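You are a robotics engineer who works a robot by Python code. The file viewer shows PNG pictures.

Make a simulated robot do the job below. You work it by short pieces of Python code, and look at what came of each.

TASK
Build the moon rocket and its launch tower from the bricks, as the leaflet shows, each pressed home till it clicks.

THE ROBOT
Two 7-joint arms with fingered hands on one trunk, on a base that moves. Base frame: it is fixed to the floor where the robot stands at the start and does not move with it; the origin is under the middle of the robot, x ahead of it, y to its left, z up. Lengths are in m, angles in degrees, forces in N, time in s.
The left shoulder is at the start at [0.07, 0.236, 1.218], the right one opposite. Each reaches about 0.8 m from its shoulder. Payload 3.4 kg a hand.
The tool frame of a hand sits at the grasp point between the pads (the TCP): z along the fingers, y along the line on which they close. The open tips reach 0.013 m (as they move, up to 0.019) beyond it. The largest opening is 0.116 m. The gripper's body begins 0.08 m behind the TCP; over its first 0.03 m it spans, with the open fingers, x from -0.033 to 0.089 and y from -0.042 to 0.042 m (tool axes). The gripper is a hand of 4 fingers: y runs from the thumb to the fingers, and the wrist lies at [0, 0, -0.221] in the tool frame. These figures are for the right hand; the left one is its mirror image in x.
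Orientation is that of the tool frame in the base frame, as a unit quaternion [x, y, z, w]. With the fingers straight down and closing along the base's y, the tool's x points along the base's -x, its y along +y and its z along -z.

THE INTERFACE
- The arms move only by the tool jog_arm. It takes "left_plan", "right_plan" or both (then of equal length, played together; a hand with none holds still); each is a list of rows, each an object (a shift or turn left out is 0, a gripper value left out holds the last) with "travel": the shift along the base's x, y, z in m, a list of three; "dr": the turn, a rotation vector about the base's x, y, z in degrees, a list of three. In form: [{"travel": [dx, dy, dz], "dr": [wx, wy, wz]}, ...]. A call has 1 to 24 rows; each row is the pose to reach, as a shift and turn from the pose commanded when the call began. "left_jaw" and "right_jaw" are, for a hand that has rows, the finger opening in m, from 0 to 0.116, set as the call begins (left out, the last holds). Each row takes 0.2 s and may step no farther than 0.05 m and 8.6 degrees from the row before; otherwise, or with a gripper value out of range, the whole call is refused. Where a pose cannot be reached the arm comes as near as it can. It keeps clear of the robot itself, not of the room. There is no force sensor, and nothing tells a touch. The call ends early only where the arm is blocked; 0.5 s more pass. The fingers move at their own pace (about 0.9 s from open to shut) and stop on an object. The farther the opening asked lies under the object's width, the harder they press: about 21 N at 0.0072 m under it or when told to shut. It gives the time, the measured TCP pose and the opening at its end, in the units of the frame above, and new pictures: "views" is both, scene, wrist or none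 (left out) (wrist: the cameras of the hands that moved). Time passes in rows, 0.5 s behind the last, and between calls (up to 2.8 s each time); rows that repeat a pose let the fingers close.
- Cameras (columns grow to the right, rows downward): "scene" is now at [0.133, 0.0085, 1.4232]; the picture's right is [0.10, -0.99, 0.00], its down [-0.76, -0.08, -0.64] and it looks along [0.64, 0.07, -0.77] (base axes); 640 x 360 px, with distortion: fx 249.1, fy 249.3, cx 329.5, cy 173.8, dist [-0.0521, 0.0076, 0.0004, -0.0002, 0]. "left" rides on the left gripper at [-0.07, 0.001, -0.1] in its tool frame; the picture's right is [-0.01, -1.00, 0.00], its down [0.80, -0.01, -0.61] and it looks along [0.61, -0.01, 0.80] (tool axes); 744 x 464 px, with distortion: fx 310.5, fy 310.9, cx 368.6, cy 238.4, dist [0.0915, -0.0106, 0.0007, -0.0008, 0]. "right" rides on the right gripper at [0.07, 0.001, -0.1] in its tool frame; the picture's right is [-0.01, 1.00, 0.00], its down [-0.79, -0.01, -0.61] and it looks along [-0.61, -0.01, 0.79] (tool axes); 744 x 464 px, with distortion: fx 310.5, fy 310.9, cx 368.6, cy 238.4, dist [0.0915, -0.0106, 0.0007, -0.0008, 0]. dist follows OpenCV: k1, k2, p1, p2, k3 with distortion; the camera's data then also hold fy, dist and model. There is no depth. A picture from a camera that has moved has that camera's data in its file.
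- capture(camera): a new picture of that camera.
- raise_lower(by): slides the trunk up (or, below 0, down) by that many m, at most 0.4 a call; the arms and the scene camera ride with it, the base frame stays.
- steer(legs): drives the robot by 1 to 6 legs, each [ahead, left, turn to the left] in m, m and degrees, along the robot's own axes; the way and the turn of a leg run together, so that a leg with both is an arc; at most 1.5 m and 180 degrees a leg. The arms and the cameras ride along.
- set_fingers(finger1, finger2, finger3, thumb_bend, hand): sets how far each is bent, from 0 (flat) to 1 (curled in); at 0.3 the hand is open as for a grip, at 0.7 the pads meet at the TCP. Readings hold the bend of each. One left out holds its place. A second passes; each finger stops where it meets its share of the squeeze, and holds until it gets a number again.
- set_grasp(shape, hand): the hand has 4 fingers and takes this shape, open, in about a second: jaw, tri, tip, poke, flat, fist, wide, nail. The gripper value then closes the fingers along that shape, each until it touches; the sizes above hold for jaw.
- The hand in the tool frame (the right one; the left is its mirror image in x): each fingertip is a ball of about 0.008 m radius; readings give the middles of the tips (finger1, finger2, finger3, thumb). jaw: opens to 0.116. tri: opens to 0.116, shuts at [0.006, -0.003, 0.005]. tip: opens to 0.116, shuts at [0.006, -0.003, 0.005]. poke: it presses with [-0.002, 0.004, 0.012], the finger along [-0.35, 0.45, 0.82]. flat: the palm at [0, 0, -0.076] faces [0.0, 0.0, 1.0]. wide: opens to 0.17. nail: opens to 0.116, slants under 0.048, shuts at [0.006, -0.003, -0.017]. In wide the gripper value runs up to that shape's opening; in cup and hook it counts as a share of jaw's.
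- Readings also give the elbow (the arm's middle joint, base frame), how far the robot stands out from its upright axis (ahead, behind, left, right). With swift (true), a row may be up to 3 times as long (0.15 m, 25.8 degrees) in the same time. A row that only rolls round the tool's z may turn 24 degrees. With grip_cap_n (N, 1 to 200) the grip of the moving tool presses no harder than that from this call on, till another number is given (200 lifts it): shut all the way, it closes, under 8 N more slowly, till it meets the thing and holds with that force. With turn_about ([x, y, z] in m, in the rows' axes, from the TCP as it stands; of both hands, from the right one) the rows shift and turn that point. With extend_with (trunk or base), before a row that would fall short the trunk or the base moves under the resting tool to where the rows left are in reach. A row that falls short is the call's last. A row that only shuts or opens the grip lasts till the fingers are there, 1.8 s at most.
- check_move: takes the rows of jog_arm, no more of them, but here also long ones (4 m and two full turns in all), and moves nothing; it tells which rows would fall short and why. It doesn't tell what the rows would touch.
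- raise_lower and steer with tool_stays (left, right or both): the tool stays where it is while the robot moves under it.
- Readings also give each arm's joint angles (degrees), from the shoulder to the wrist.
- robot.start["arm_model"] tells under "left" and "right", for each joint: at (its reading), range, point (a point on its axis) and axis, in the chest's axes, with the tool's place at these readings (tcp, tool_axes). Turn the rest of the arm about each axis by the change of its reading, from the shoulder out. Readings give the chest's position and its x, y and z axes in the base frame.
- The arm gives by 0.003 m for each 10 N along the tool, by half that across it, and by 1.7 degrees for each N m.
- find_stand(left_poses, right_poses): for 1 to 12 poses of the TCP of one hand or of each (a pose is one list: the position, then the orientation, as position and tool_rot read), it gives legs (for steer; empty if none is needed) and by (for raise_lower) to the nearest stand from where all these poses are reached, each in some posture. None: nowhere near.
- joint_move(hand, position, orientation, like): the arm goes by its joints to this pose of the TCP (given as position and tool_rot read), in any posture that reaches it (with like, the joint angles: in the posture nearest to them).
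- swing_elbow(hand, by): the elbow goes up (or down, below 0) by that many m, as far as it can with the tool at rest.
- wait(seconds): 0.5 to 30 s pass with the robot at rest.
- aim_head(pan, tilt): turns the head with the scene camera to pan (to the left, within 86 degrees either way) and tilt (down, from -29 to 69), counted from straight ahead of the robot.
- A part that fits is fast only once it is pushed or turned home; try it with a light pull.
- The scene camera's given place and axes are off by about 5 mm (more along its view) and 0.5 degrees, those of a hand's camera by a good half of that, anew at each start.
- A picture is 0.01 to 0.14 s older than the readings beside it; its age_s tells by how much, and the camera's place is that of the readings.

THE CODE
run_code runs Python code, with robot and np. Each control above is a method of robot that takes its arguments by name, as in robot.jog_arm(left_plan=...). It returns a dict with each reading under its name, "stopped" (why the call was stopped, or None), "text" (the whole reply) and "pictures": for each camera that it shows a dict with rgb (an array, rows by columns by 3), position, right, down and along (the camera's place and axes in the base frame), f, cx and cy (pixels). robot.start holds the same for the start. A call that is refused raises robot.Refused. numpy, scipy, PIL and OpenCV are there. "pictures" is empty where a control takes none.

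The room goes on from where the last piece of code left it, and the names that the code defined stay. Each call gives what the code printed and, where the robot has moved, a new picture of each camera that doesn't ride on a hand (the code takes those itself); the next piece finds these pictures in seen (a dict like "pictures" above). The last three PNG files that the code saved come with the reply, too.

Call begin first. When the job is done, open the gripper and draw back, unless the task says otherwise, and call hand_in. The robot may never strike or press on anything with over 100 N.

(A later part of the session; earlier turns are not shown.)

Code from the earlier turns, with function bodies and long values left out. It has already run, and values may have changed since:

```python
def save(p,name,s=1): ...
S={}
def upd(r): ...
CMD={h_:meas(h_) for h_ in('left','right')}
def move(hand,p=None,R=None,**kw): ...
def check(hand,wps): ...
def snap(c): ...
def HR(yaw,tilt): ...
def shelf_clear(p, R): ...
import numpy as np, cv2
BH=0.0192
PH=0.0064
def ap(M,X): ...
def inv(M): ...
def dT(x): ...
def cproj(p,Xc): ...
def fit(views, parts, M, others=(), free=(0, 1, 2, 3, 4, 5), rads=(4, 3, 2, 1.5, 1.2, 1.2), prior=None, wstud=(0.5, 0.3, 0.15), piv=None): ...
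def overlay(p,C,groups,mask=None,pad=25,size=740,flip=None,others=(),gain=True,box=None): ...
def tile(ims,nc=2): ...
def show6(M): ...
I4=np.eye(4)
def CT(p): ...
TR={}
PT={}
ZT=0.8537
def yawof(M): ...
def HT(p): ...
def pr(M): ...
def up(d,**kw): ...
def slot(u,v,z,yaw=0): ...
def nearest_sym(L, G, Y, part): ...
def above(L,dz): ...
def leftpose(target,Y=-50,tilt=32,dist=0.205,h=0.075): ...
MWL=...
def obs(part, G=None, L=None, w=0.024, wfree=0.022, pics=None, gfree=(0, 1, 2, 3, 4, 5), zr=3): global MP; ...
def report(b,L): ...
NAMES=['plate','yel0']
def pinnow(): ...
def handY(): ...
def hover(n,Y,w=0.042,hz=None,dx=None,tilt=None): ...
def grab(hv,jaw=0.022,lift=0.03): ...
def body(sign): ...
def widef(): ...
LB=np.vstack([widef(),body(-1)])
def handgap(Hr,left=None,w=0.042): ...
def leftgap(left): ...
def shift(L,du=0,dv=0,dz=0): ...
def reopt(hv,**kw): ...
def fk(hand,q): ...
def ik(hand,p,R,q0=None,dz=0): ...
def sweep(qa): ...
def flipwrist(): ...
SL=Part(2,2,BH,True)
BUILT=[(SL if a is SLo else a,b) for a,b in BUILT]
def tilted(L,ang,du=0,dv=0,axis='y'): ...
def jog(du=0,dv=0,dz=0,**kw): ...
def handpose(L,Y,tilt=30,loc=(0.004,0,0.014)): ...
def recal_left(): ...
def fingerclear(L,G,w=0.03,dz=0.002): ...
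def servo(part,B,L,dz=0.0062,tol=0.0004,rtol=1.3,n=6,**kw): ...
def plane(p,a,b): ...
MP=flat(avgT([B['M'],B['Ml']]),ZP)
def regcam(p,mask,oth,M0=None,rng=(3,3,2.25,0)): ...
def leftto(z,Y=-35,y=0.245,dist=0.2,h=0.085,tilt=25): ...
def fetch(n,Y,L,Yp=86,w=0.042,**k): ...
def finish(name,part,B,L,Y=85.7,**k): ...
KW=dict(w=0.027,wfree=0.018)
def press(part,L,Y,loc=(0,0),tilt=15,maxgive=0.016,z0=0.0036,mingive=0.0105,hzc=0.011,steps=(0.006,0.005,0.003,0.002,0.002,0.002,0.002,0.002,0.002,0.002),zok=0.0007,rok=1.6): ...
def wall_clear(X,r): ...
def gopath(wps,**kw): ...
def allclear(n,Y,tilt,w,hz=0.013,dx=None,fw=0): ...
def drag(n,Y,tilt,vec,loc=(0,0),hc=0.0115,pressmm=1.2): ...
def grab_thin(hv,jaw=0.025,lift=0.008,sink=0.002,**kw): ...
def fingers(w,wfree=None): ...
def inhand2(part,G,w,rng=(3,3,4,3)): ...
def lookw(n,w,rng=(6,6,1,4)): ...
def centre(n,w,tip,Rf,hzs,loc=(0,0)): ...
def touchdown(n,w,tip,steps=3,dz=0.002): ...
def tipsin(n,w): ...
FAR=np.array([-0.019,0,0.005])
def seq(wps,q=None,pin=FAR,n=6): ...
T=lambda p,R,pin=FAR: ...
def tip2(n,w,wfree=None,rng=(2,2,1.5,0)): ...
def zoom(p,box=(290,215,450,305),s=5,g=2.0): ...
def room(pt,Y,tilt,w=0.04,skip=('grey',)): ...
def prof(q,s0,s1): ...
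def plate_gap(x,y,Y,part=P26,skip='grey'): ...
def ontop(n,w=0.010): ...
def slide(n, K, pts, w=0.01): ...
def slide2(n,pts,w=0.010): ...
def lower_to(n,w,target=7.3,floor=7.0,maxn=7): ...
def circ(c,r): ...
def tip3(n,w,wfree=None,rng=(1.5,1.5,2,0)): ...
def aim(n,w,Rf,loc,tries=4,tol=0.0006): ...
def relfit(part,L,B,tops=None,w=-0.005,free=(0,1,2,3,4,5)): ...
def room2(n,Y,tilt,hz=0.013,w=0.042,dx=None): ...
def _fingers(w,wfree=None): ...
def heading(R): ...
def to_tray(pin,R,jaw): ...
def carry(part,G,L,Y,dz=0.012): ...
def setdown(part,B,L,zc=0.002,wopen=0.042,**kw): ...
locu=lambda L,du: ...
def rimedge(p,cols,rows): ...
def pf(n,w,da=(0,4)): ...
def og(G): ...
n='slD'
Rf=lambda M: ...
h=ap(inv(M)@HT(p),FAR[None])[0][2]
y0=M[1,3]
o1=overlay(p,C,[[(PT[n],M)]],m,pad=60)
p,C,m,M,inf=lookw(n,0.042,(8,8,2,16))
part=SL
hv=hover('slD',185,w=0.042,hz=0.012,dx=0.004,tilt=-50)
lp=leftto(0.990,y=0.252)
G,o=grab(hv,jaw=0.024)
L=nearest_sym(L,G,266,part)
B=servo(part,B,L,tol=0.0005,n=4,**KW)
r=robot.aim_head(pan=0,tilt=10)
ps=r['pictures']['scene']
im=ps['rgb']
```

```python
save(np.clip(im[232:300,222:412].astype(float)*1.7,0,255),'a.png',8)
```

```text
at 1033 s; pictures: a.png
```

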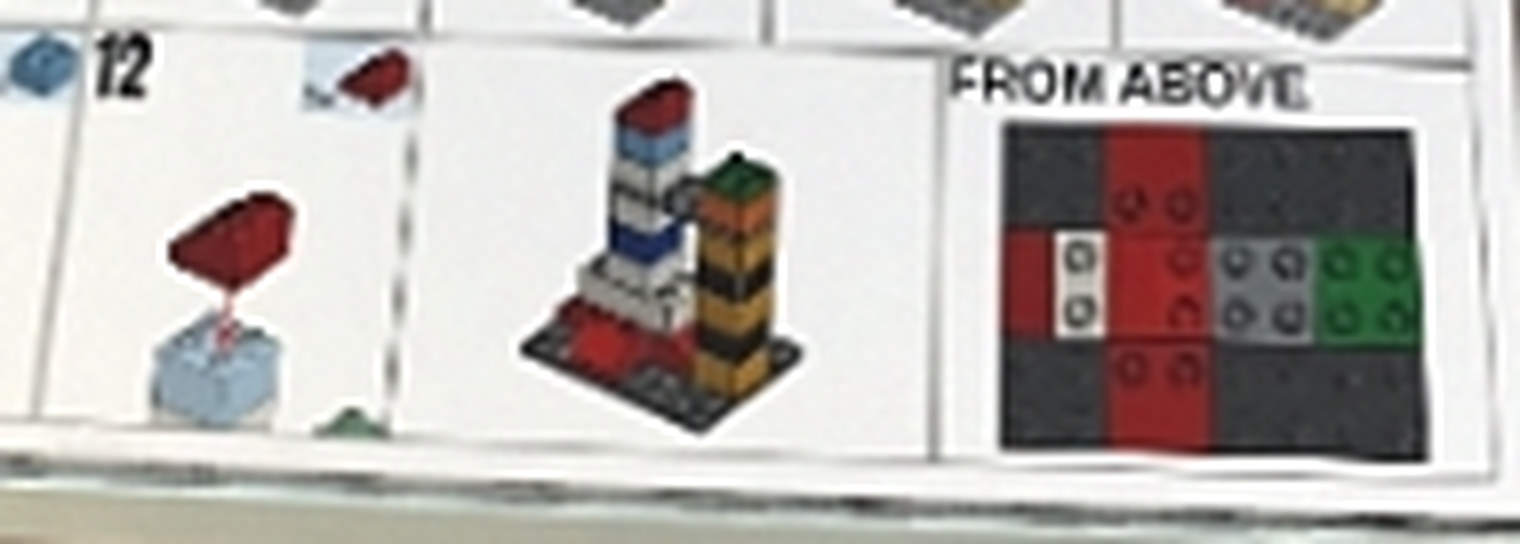

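```python
upd(robot.aim_head(pan=0,tilt=55))
B=obs(part,B['G'],zr=1.5,**KW); report(B,L)
B,ok=finish('slD',part,B,L,Y=260,tilt=-20,mingive=0.0095,maxgive=0.015,loc=(0.005,0),hzc=0.0135); print(S['right_joint angles'],shelf_clear(*CMD['right']))
```

```text
off uvz [-0.45  0.43  5.82] rot [-0.6  0.1  0.3] | inl 0.61 0.59 0.67 | plate [609.  254.3 850.5] -95.1 | pinch [ 2.9 -0.4 10.7]
off uvz [-0.45  0.43  5.82] rot [-0.6  0.1  0.3] | inl 0.61 0.59 0.67 | plate [609.  254.3 850.5] -95.1 | pinch [ 2.9 -0.4 10.7]
off uvz [-0.04 -0.14  3.51] rot [-0.5 -0.1  0. ] | inl 0.65 0.56 0.67 | plate [610.1 253.2 850.5] -95.1 | pinch [ 2.9 -0.3 10.6]
off uvz [-0.13 -0.09  3.69] rot [-0.7 -1.  -0.6] | inl 0.64 0.63 0.67 | plate [610.  252.8 851.2] -95.0 | pinch [ 3.1 -0.7 39.9]
off uvz [ 0.04 -0.09  3.63] rot [-0.9 -1.1 -1.1] | inl 0.71 0.74 0.66 | plate [610.  253.4 850.1] -94.9 | pinch [ 4.2 -2.1 42.2]
off uvz [-0.01 -0.13  3.65] rot [-0.9 -1.2 -1. ] | inl 0.69 0.72 0.67 | plate [609.7 253.2 849.7] -94.9 | pinch [ 6.1 -0.6 34.8]
 dep 9 give [-0.9 -0.4  3.2] off uvz [-0.02  0.05  2.59] rot [ 3.1  2.1 -0.7] | inl 0.66 0.72 0.67 | plate [610.3 252.5 850.5] -94.9 | pinch [ 4.8 -0.5 30.9]
 dep 14 give [-1.5  2.4  6.2] off uvz [0.19 0.22 1.61] rot [ 5.9  0.8 -0.5] | inl 0.66 0.72 0.66 | plate [611.4 254.9 849.8] -95.0 | pinch [ 4.9 -0.8 30.2]
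 dep 17 give [-0.6  0.7  8. ] off uvz [0.11 0.15 0.15] rot [ 0.7  0.6 -0.2] | inl 0.60 0.71 0.67 | plate [610.1 253.7 850. ] -95.0 | pinch [ 5.  -2.2 30.3]
 dep 19 give [-0.6  0.9  9.7] off uvz [0.07 0.11 0.03] rot [ 0.2  0.  -0.3] | inl 0.67 0.73 0.67 | plate [611.7 253.4 849.6] -94.9 | pinch [ 4.7 -3.5 29.5]
off uvz [0.05 0.07 0.02] rot [0.4 1.2 0.1] | inl 0.65 0.72 0.66 | plate [612.1 253.7 850.5] -95.1 | pinch [ 6.3 -1.4 51. ]
HOME
[66.8, 1.5, -57.2, 85.0, 64.3, -97.1, 80.9] 0.01629252121325392
at 1048 s; pictures: scene, b.png
```

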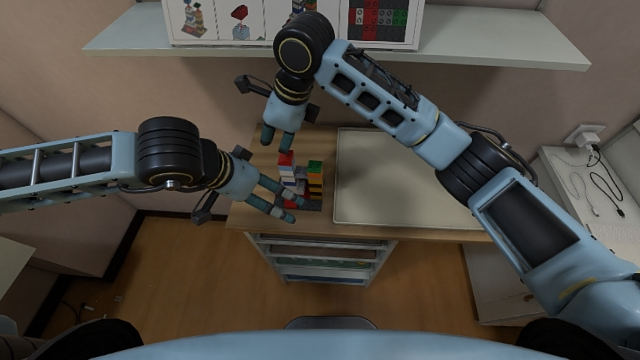

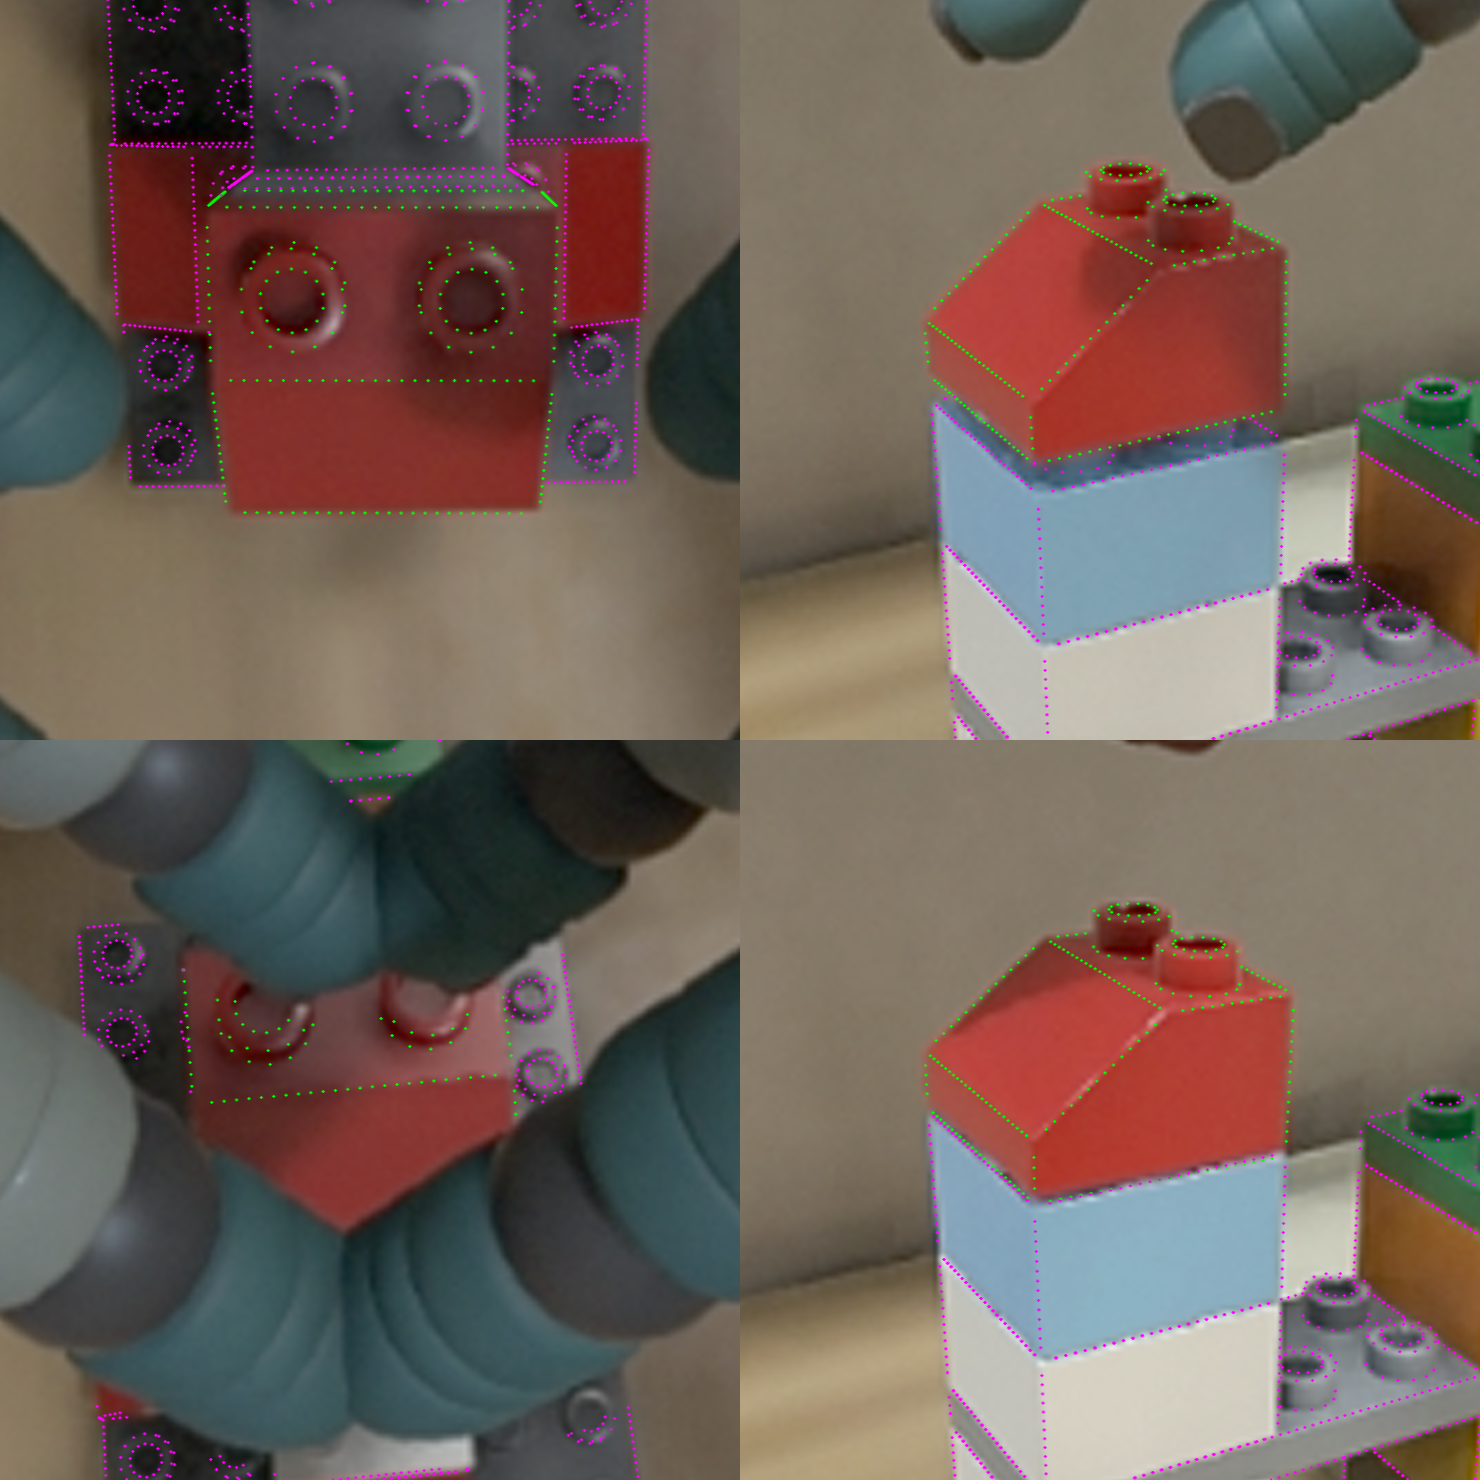

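```python
def joint(q,C,L,box=(55,40),s=10,g=1.2):
    uv=cproj(q,ap(inv(C)@MP@L,np.array([[0,0,0.0]])))[0].astype(int)
    return zoom(q,(uv[0]-box[0],uv[1]-box[1],uv[0]+box[0],uv[1]+box[1]),s,g)[::-1,::-1]
qs=[snap('left') for i in range(6)]; q=dict(qs[0]); q['rgb']=np.mean([x['rgb'] for x in qs],0)
save(joint(q,B['Cl2'],L,(60,50),10),'a.png')
```

```text
at 1048 s; pictures: a.png
```

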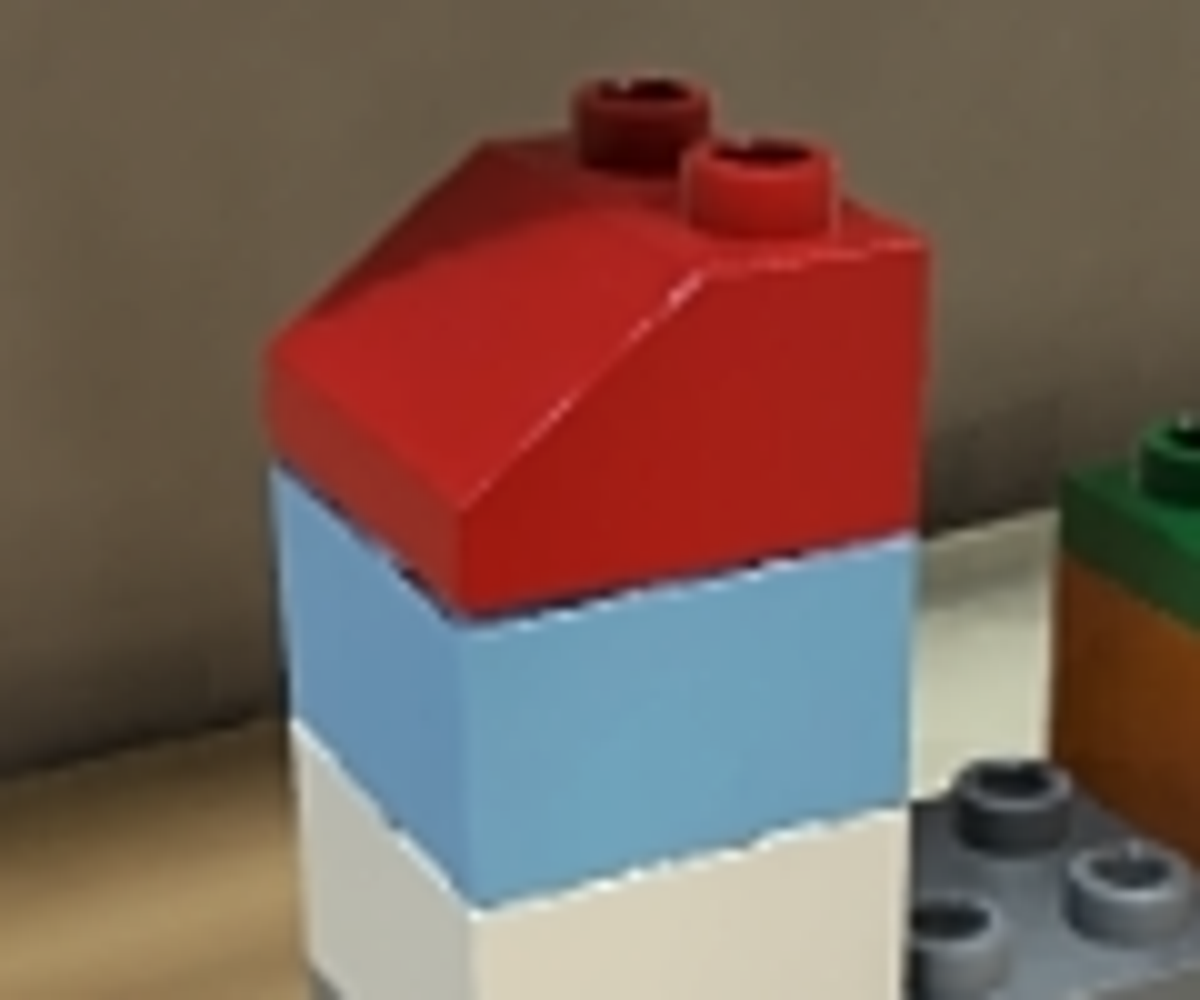

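```python
B,ok=press(part,L,263,tilt=-20,loc=(0.0028,0),hzc=0.0135,z0=0.0003,mingive=0.0128,maxgive=0.0145,rok=1.2,steps=(0.006,0.004,0.003,0.002,0.002,0.002,0.002)); print(ok)
q=snap('left'); save(joint(q,B['Cl2'],L,(60,50),10),'a.png'); save(B['o'],'b.png')
```

```text
off uvz [0.07 0.13 0.03] rot [0.4 0.8 0.1] | inl 0.64 0.76 0.66 | plate [612.  254.2 849.4] -95.0 | pinch [ 1.2 -1.6 42.7]
off uvz [0.11 0.16 0.04] rot [0.3 0.9 0.1] | inl 0.65 0.78 0.66 | plate [610.7 253.9 849.8] -95.0 | pinch [ 2.2 -1.7 36.1]
off uvz [0.21 0.31 0.02] rot [0.6 0.8 0.1] | inl 0.65 0.74 0.67 | plate [611.1 254.2 849.8] -95.0 | pinch [ 1.8 -0.4 36.2]
 dep 9 give [-0.7 -0.2  2.3] off uvz [-0.21 -0.05  0.01] rot [-0.5  0.7 -0.1] | inl 0.67 0.74 0.67 | plate [610.9 252.2 850.1] -95.4 | pinch [ 0.  -1.  28.1]
 dep 13 give [-0.7 -0.5  5.8] off uvz [-0.21 -0.12 -0.01] rot [-0.7  0.9  0.2] | inl 0.66 0.72 0.67 | plate [611.1 251.7 850.2] -95.4 | pinch [-0.  -0.9 27.6]
 dep 16 give [ 1.1 -0.4  7.7] off uvz [-0.06 -0.11 -0.1 ] rot [-0.5 -0.2 -0.5] | inl 0.69 0.69 0.67 | plate [612.  251.7 850.4] -95.4 | pinch [ 0.2 -0.8 26.9]
 dep 18 give [ 1.  -0.5  9.6] off uvz [-0.09 -0.09 -0.06] rot [-0.3 -0.3 -0.3] | inl 0.70 0.69 0.67 | plate [611.7 251.7 850.3] -95.4 | pinch [ 0.2 -0.8 26.8]
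 dep 20 give [ 0.9 -0.4 11.2] off uvz [-0.1  -0.15 -0.1 ] rot [-0.4 -0.3 -0.4] | inl 0.71 0.69 0.67 | plate [611.3 251.7 850.1] -95.4 | pinch [ 0.1 -0.8 26.4]
 dep 22 give [-1.2  0.7 13.1] off uvz [-0.02 -0.23 -0.12] rot [-0.6 -0.4 -0.3] | inl 0.72 0.69 0.66 | plate [610.2 252.5 850.1] -95.4 | pinch [ 0.  -0.8 26.3]
off uvz [-0.3   0.87  0.27] rot [ 3.1 -0.1  1.6] | inl 0.64 0.75 0.66 | plate [612.2 250.2 849.7] -95.6 | pinch [ 0.1 -0.1 46.8]
True
at 1057 s; pictures: scene, a.png, b.png
```

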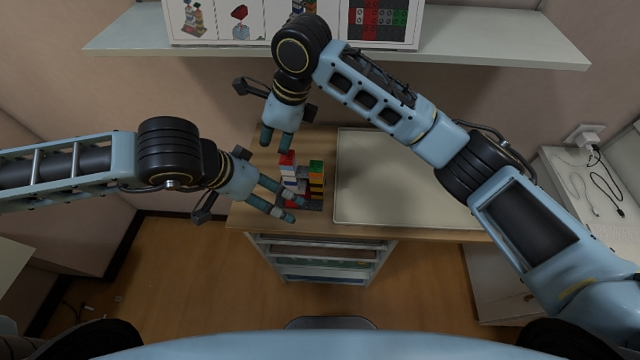

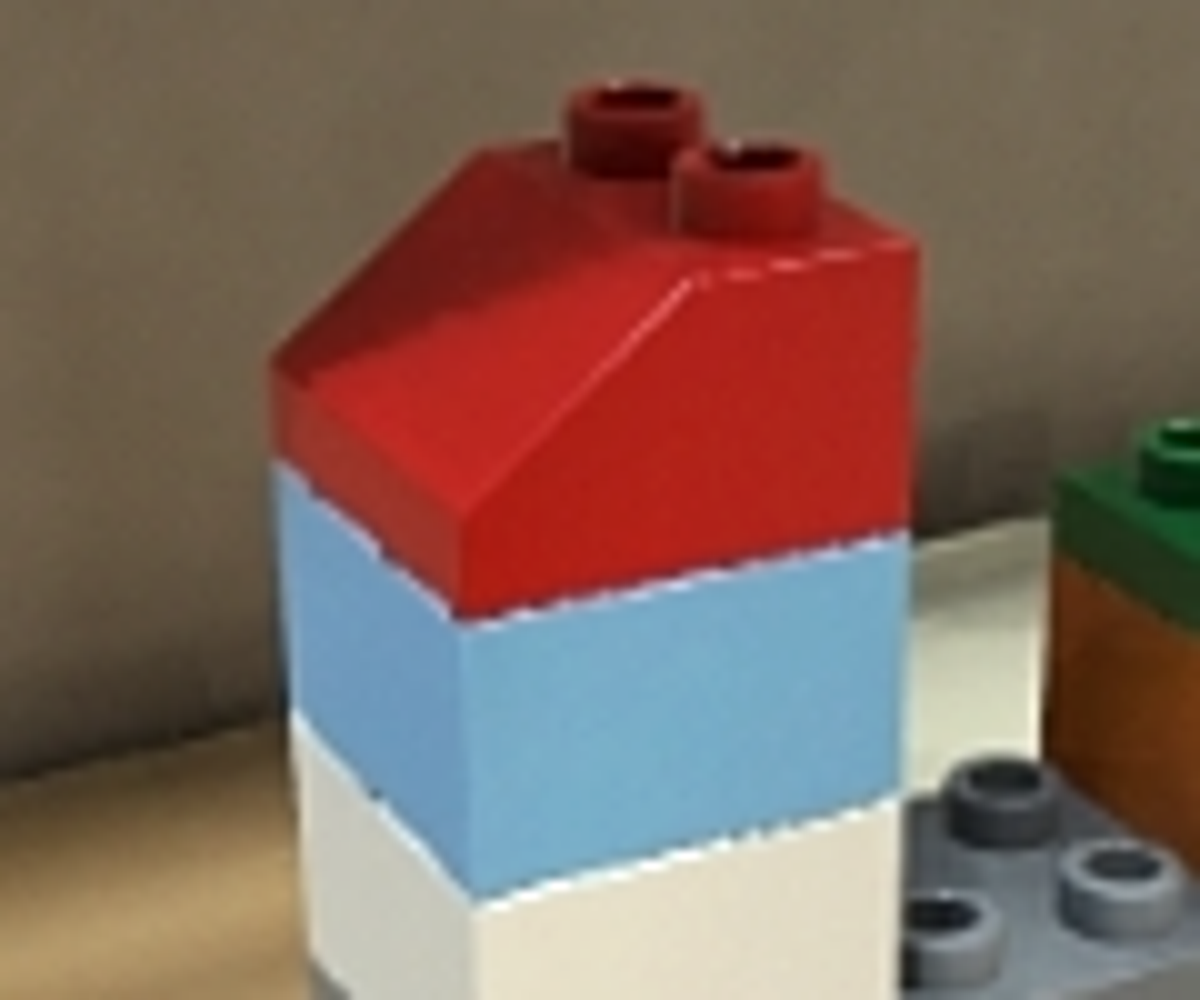

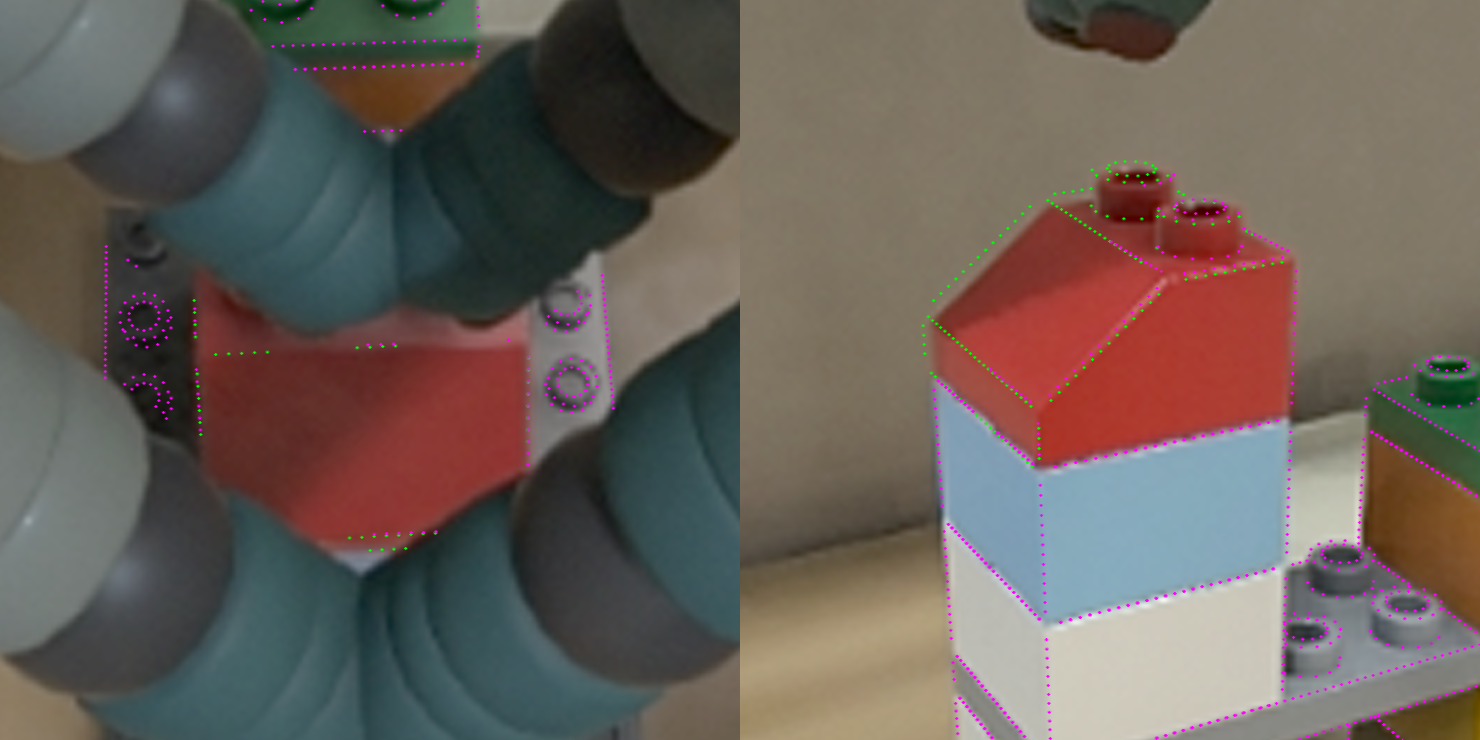

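```python
p0=pinnow()
gopath([((p0[0],p0[1],p0[2]+0.003),HR(260,-35)),((0.60,0.12,p0[2]+0.003),HR(262,-55)),((0.60,0.08,1.0),HR(262,-60))],jaw=0.06,quiet=True)
shots=[]
for z in(0.95,0.91,0.875):
    lp=leftto(z,y=0.255); r=check('left',[lp])
    if 'every row' not in r['text']: break
    move('left',*lp,step=0.02,quiet=True,hold=1); recal_left(); shots.append(snap('left'))
q=shots[-1]; save(joint(q,CT(q),slot(0,0,0.01),(130,85),5,1.5),'a.png')
q=shots[1]; save(joint(q,CT(q),slot(10,0,0.06),(130,115),4.5 and 4,1.3),'b.png')
```

```text
left gap [0.074 0.12 ] (array([  55,   65,  -69,  140, -123,   73,  129]), 0.0)
every row is in reach
left fingertips at the last pose, as now bent (base frame): [[0.462, 0.246, 0.978], [0.49, 0.226, 0.994], [0.598, 0.38, 0.994], [0.57, 0.4, 0.978]]
left p(mm) [611.79 249.88 850.13] rpy [ -0.05   0.   -95.29] 0.66
left gap [0.069 0.08 ] (array([  49,   64,  -71,  137, -131,   70,  128]), 0.0)
every row is in reach
left fingertips at the last pose, as now bent (base frame): [[0.462, 0.246, 0.938], [0.49, 0.226, 0.954], [0.598, 0.38, 0.954], [0.57, 0.4, 0.938]]
left p(mm) [609.76 250.28 850.18] rpy [  0.05   0.04 -95.45] 0.66
left gap [0.069 0.045] (array([  45,   63,  -74,  134, -137,   66,  128]), 0.0)
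every row is in reach
left fingertips at the last pose, as now bent (base frame): [[0.462, 0.246, 0.903], [0.49, 0.226, 0.919], [0.598, 0.38, 0.919], [0.57, 0.4, 0.903]]
left p(mm) [611.57 251.14 849.49] rpy [  0.07  -0.06 -95.35] 0.64
at 1064 s; pictures: scene, a.png, b.png
```

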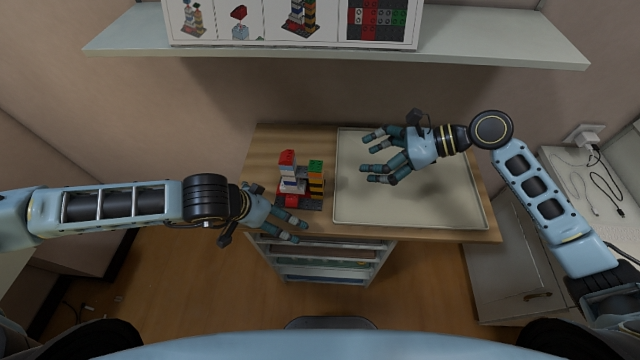

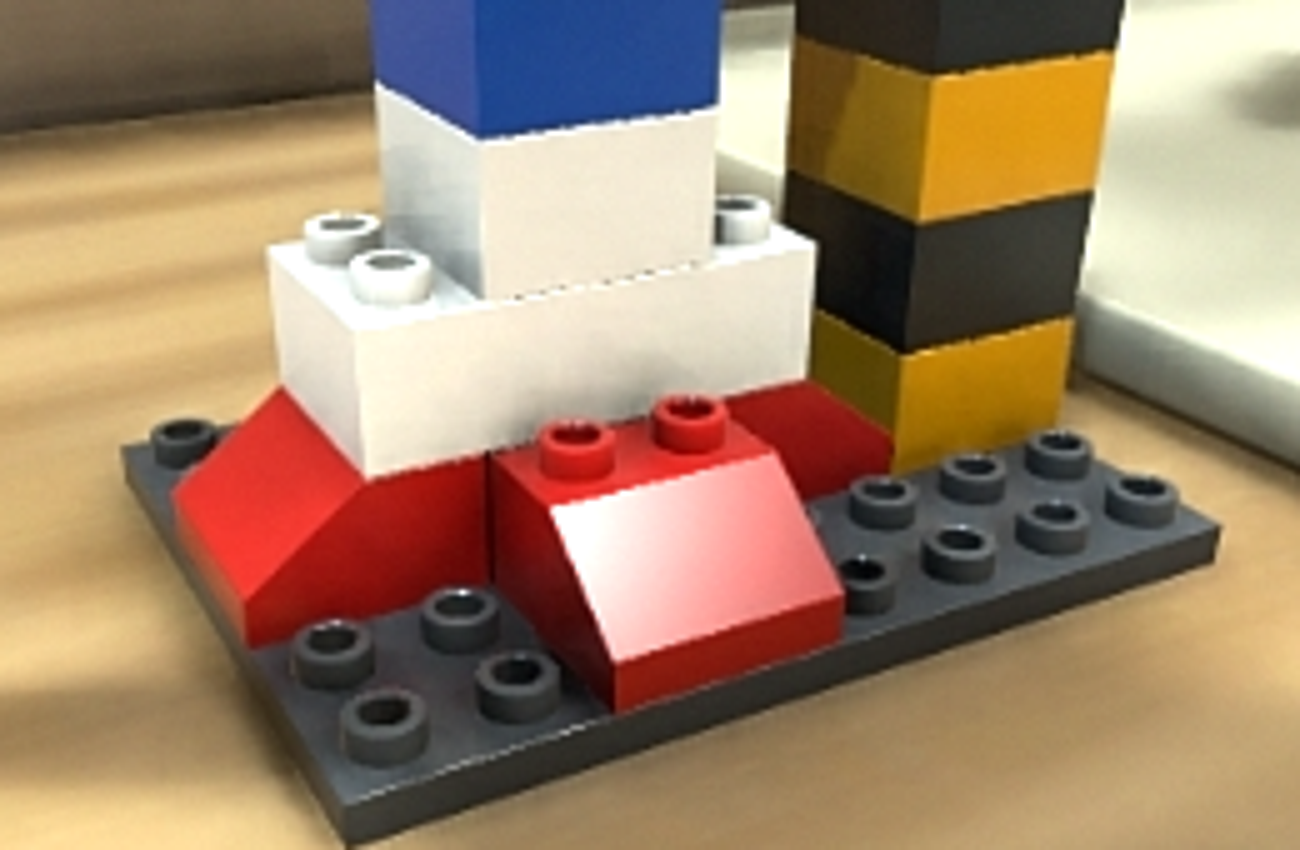

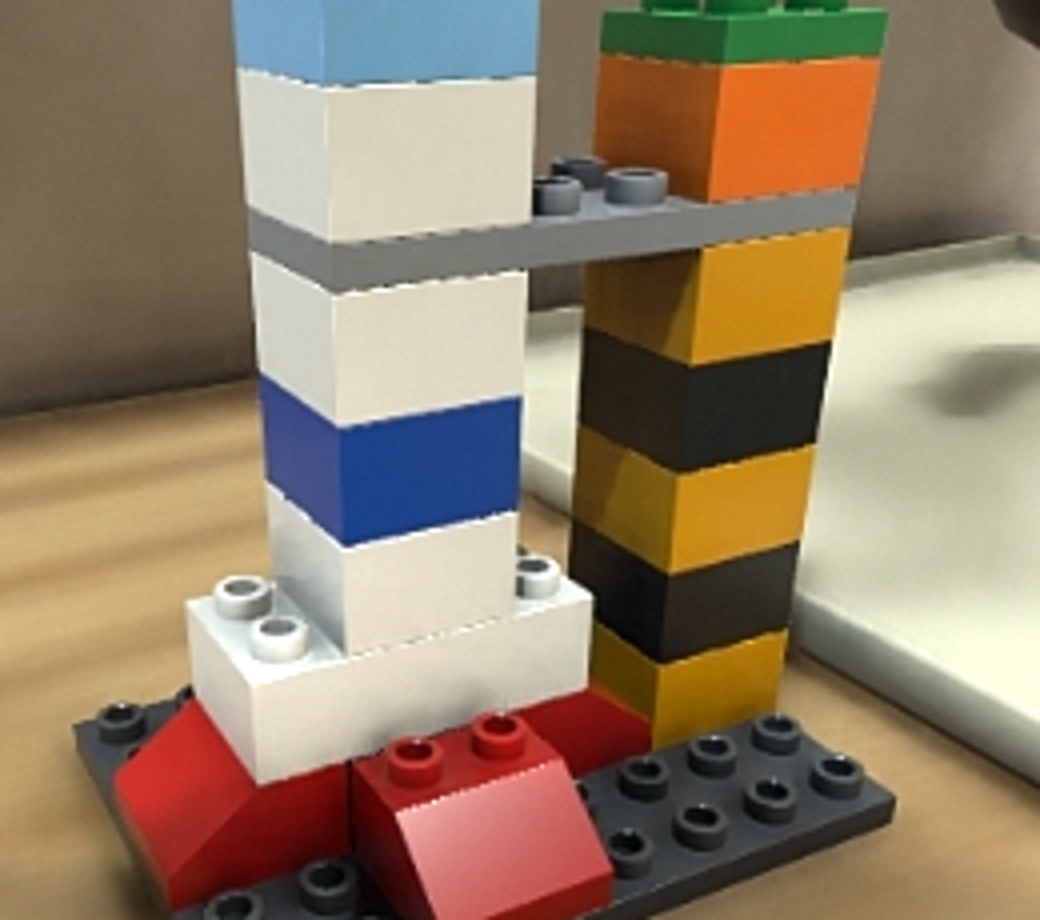

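```python
print([(nm,np.round(L_[:3,3]*1e3).tolist(),round(yawof(L_))) for nm,(pt_,L_) in zip(NAMES,BUILT)])
def lview(u,v,z,Y,dist,h,tilt):
    t=ap(MP,np.array([[u*1e-3,v*1e-3,z]]))[0]; lp=leftpose(t,Y=Y,tilt=tilt,dist=dist,h=h); g=leftgap(lp)
    a,b=lp; Yl=a+b.apply(LB[:,:3])
    print((u,v,Y,dist,h,tilt),'gap',np.round(g,3),'wall',round(wall_clear(Yl,LB[:,3]),3),'shelf',round(shelf_clear(a,b),3),ik('left',*lp)[:2]); return lp
for Y in(-35,-60,-85,-105):
    for dist,h,tilt in((0.15,0.075,20),(0.17,0.06,30)):
        lview(-16,0,0.015,Y,dist,h,tilt)
```

```text
[('plate', [0.0, 0.0, 0.0], 0), ('yel0', [48.0, 0.0, 6.0], 180), ('blk_core', [-16.0, 0.0, 6.0], 90), ('slL', [-48.0, 0.0, 6.0], 0), ('slR', [16.0, 0.0, 6.0], 180), ('slBack', [-16.0, 32.0, 6.0], -90), ('slFront', [-16.0, -32.0, 6.0], 90), ('w24', [-16.0, 0.0, 26.0], 180), ('blk1', [48.0, 0.0, 26.0], 90), ('yel2', [48.0, 0.0, 45.0], 90), ('wh2', [-16.0, 0.0, 45.0], 90), ('blk3', [48.0, 0.0, 64.0], 90), ('blue3', [-16.0, 0.0, 64.0], 180), ('yel4', [48.0, 0.0, 83.0], 180), ('wh4', [-16.0, 0.0, 83.0], 90), ('grey', [16.0, 0.0, 102.0], 180), ('orange', [48.0, 0.0, 109.0], 180), ('white4', [-16.0, 0.0, 109.0], 180), ('green', [48.0, 0.0, 128.0], 180), ('lblue', [-16.0, 0.0, 128.0], 180), ('slD', [-16.0, 0.0, 147.0], 0)]
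(-16, 0, -35, 0.15, 0.075, 20) gap [0.03  0.018] wall 0.234 shelf 0.157 (array([  58,   53,  -86,  120, -130,   64,  127]), 0.0)
(-16, 0, -35, 0.17, 0.06, 30) gap [0.048 0.017] wall 0.245 shelf 0.196 (array([  38,   59,  -71,  127, -143,   59,  126]), 0.0)
(-16, 0, -60, 0.15, 0.075, 20) gap [0.03  0.018] wall 0.193 shelf 0.128 (array([  62,   55,  -88,  112, -112,   57,   89]), 0.0)
(-16, 0, -60, 0.17, 0.06, 30) gap [0.05  0.017] wall 0.201 shelf 0.155 (array([  54,   63,  -83,  116, -112,   45,   83]), 0.0)
(-16, 0, -85, 0.15, 0.075, 20) gap [0.029 0.018] wall 0.164 shelf 0.095 (array([ 62,  51, -83, 100, -97,  62,  50]), 0.0)
(-16, 0, -85, 0.17, 0.06, 30) gap [0.046 0.017] wall 0.166 shelf 0.109 (array([ 54,  56, -75,  99, -88,  57,  38]), 0.0)
(-16, 0, -105, 0.15, 0.075, 20) gap [0.029 0.018] wall 0.145 shelf 0.075 (array([ 66,  44, -85,  87, -88,  68,  24]), 0.0)
(-16, 0, -105, 0.17, 0.06, 30) gap [0.047 0.017] wall 0.143 shelf 0.085 (array([ 63,  46, -82,  82, -77,  67,  12]), 0.0)
at 1064 s; pictures: none, as the robot has not moved
```

```python
VS=[]
for Y in(-35,-50,-65,-80,-95,-112):
    lp=lview(-16,0,0.015,Y,0.16,0.085,22); assert min(leftgap(lp))>0.02
    move('left',*lp,step=0.02,astep=5,quiet=True,hold=1)
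    if Y in(-35,-65,-95,-112): VS.append(snap('left'))
def fins(q):
    M,i,C=regcam(q,MWL,[],rng=(4,4,3,0)); v=[(q,C,MWL)]; out={}
    for nm,(pt_,L_) in zip(NAMES,BUILT):
        if not nm.startswith('sl') or nm=='slD': continue
        oth=[(a,MP@b) for k,(a,b) in zip(NAMES,BUILT) if k!=nm]
        try:
            W,inf=fit(v,[(pt_,I4)],MP@L_,oth,free=(2,3,4),rads=(2,1.5,1.2,1.2),piv=(0,0,0))
            E=inv(L_)@inv(MP)@W; c=ap(E,np.array([[x,y,0] for x in(-.016,.016) for y in(-.016,.016)]))[:,2]*1e3
            print('  ',nm,'corner z (low end, high end)',np.round(c,2),'inl',round(inf['inl'],2),'sd',np.round(inf['sd'],2))
        except Exception as e: print('  ',nm,'not seen')
    return C
ims=[]
for q in VS:
    C=fins(q); print(); ims.append(joint(q,C,slot(-16,0,0.004),(110,70),5,2.0))
save(np.vstack(ims[:2]),'a.png'); save(np.vstack(ims[2:]),'b.png')
```

```text
(-16, 0, -35, 0.16, 0.085, 22) gap [0.038 0.03 ] wall 0.241 shelf 0.162 (array([  56,   56,  -83,  124, -131,   65,  127]), 0.0)
(-16, 0, -50, 0.16, 0.085, 22) gap [0.041 0.03 ] wall 0.214 shelf 0.143 (array([  62,   59,  -88,  120, -119,   57,  105]), 0.0)
(-16, 0, -65, 0.16, 0.085, 22) gap [0.039 0.03 ] wall 0.19 shelf 0.119 (array([  61,   58,  -84,  113, -108,   57,   79]), 0.0)
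(-16, 0, -80, 0.16, 0.085, 22) gap [0.038 0.03 ] wall 0.17 shelf 0.095 (array([ 61,  55, -81, 104, -97,  61,  55]), 0.0)
(-16, 0, -95, 0.16, 0.085, 22) gap [0.04 0.03] wall 0.155 shelf 0.074 (array([ 64,  50, -82,  95, -89,  66,  34]), 0.0)
(-16, 0, -112, 0.16, 0.085, 22) gap [0.038 0.03 ] wall 0.137 shelf 0.059 (array([ 70,  43, -87,  83, -82,  71,  13]), 0.0)
   slL corner z (low end, high end) [ 0.08  0.19 -0.14 -0.02] inl 0.61 sd [0.2  0.54 0.44]
   slR corner z (low end, high end) [ 0.32 -0.05  0.56  0.19] inl 0.88 sd [0.46 1.35 1.27]
   slBack corner z (low end, high end) [0. 0. 0. 0.] inl 0.0 sd [1000. 1000. 1000.]
   slFront corner z (low end, high end) [-0.33 -0.17 -0.56 -0.4 ] inl 0.67 sd [0.12 0.29 0.41]

   slL corner z (low end, high end) [-0.11  0.1   0.21  0.42] inl 0.66 sd [0.17 0.39 0.55]
   slR corner z (low end, high end) [-0.56 -0.52  0.02  0.06] inl 0.83 sd [0.37 0.69 2.49]
   slBack corner z (low end, high end) [-0.5  -3.61  0.01 -3.1 ] inl 0.94 sd [1.87 7.87 2.1 ]
   slFront corner z (low end, high end) [ 0.04 -0.09 -0.13 -0.26] inl 0.53 sd [0.14 0.4  0.38]

   slL corner z (low end, high end) [ 0.2  -0.03  1.43  1.2 ] inl 0.78 sd [0.29 0.36 1.  ]
   slR corner z (low end, high end) [0. 0. 0. 0.] inl 0.0 sd [1000. 1000. 1000.]
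   slBack corner z (low end, high end) [-0.23 -0.23 -0.01 -0.01] inl 0.79 sd [0.12 0.37 0.35]
   slFront corner z (low end, high end) [-0.28 -0.45  0.05 -0.12] inl 0.75 sd [0.12 0.36 0.33]

   slL corner z (low end, high end) [-0.28  0.12 -1.12 -0.72] inl 0.72 sd [0.23 0.37 0.84]
   slR corner z (low end, high end) [ 0.6  -2.83  2.8  -0.62] inl 0.7 sd [106.09 706.01 700.21]
   slBack corner z (low end, high end) [-0.18 -0.31 -0.08 -0.2 ] inl 0.59 sd [0.12 0.39 0.31]
   slFront corner z (low end, high end) [-0.34 -0.44  0.04 -0.05] inl 0.77 sd [0.14 0.52 0.65]
at 1070 s; pictures: scene, a.png, b.png
```

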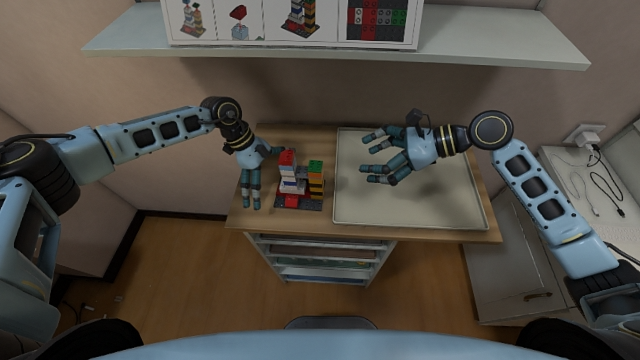

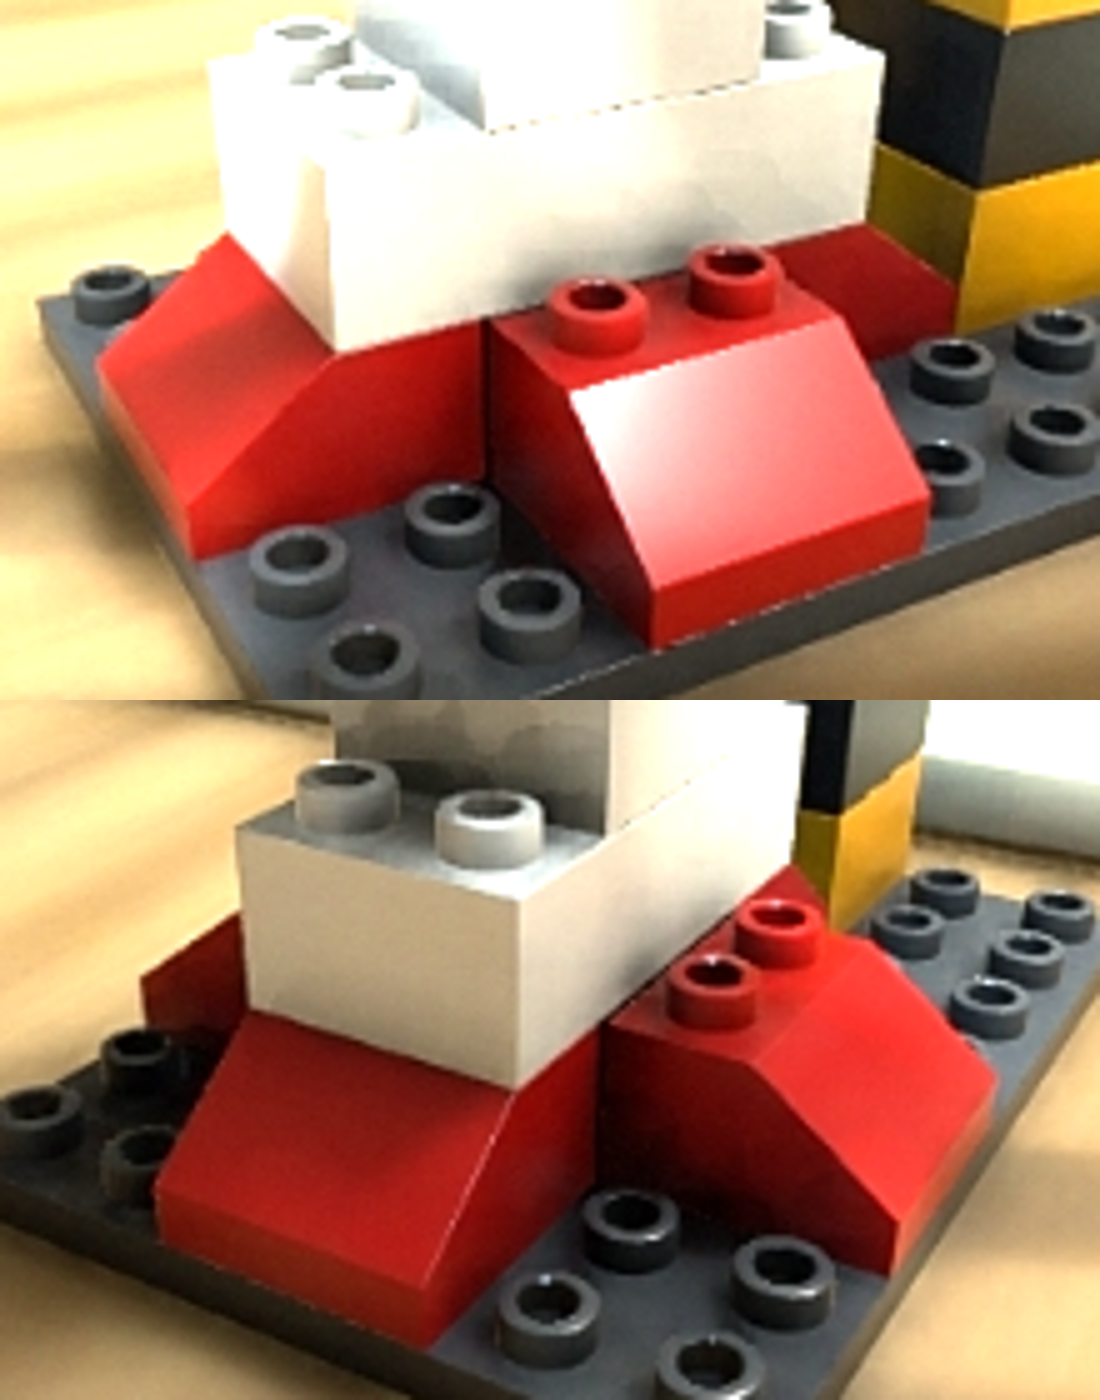

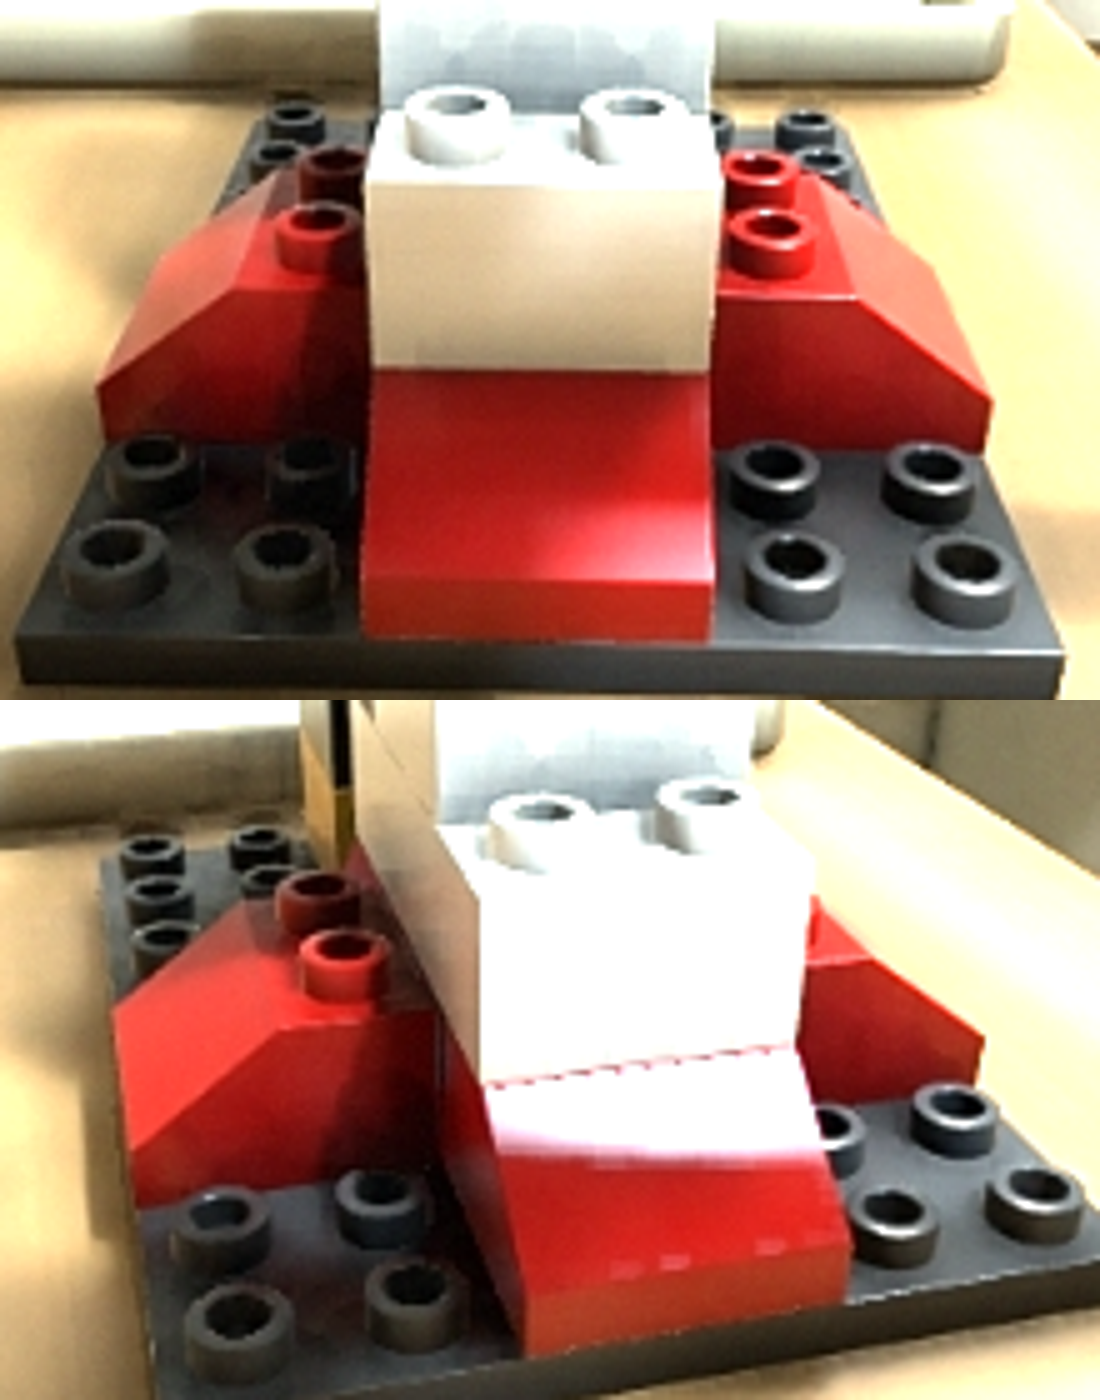

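```python
for Y,dist in((-95,0.17),(-75,0.18),(-55,0.19),(-40,0.2)):
    lp=lview(-16,0,0.02,Y,dist,0.085,24); assert min(leftgap(lp))>0.02
    move('left',*lp,step=0.02,astep=5,quiet=True)
gopath([((0.605,0.125,0.965),HR(265,-80))],jaw=0.09,hold=3,quiet=True)
p=snap('right'); uv=cproj(p,ap(inv(CT(p))@MP,np.array([[0.04,0,0.11]])))[0].astype(int); print(uv)
save(zoom(p,(uv[0]-80,max(0,uv[1]-120),uv[0]+80,uv[1]+130),5,1.7),'a.png')
for z in(0.93,0.975):
    lp=leftto(z,Y=-45,y=0.245); move('left',*lp,step=0.03,quiet=True,hold=1)
q=snap('left'); save(joint(q,CT(q),slot(12,0,0.105),(120,125),4,1.3),'b.png')
```

```text
(-16, 0, -95, 0.17, 0.085, 24) gap [0.05  0.038] wall 0.155 shelf 0.069 (array([ 64,  52, -81,  95, -86,  66,  32]), 0.0)
(-16, 0, -75, 0.18, 0.085, 24) gap [0.057 0.038] wall 0.182 shelf 0.104 (array([ 59,  61, -79, 110, -98,  58,  59]), 0.0)
(-16, 0, -55, 0.19, 0.085, 24) gap [0.067 0.038] wall 0.224 shelf 0.15 (array([  58,   66,  -83,  123, -115,   54,   93]), 0.0)
(-16, 0, -40, 0.2, 0.085, 24) gap [0.075 0.038] wall 0.263 shelf 0.185 (array([  50,   66,  -79,  131, -131,   60,  119]), 0.0)
[364 161]
left gap [0.06 0.1 ] (array([  63,   67,  -80,  135, -119,   64,  115]), 0.0)
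left gap [0.076 0.145] (array([  71,   68,  -80,  137, -111,   67,  116]), 0.0)
at 1079 s; pictures: scene, a.png, b.png
```

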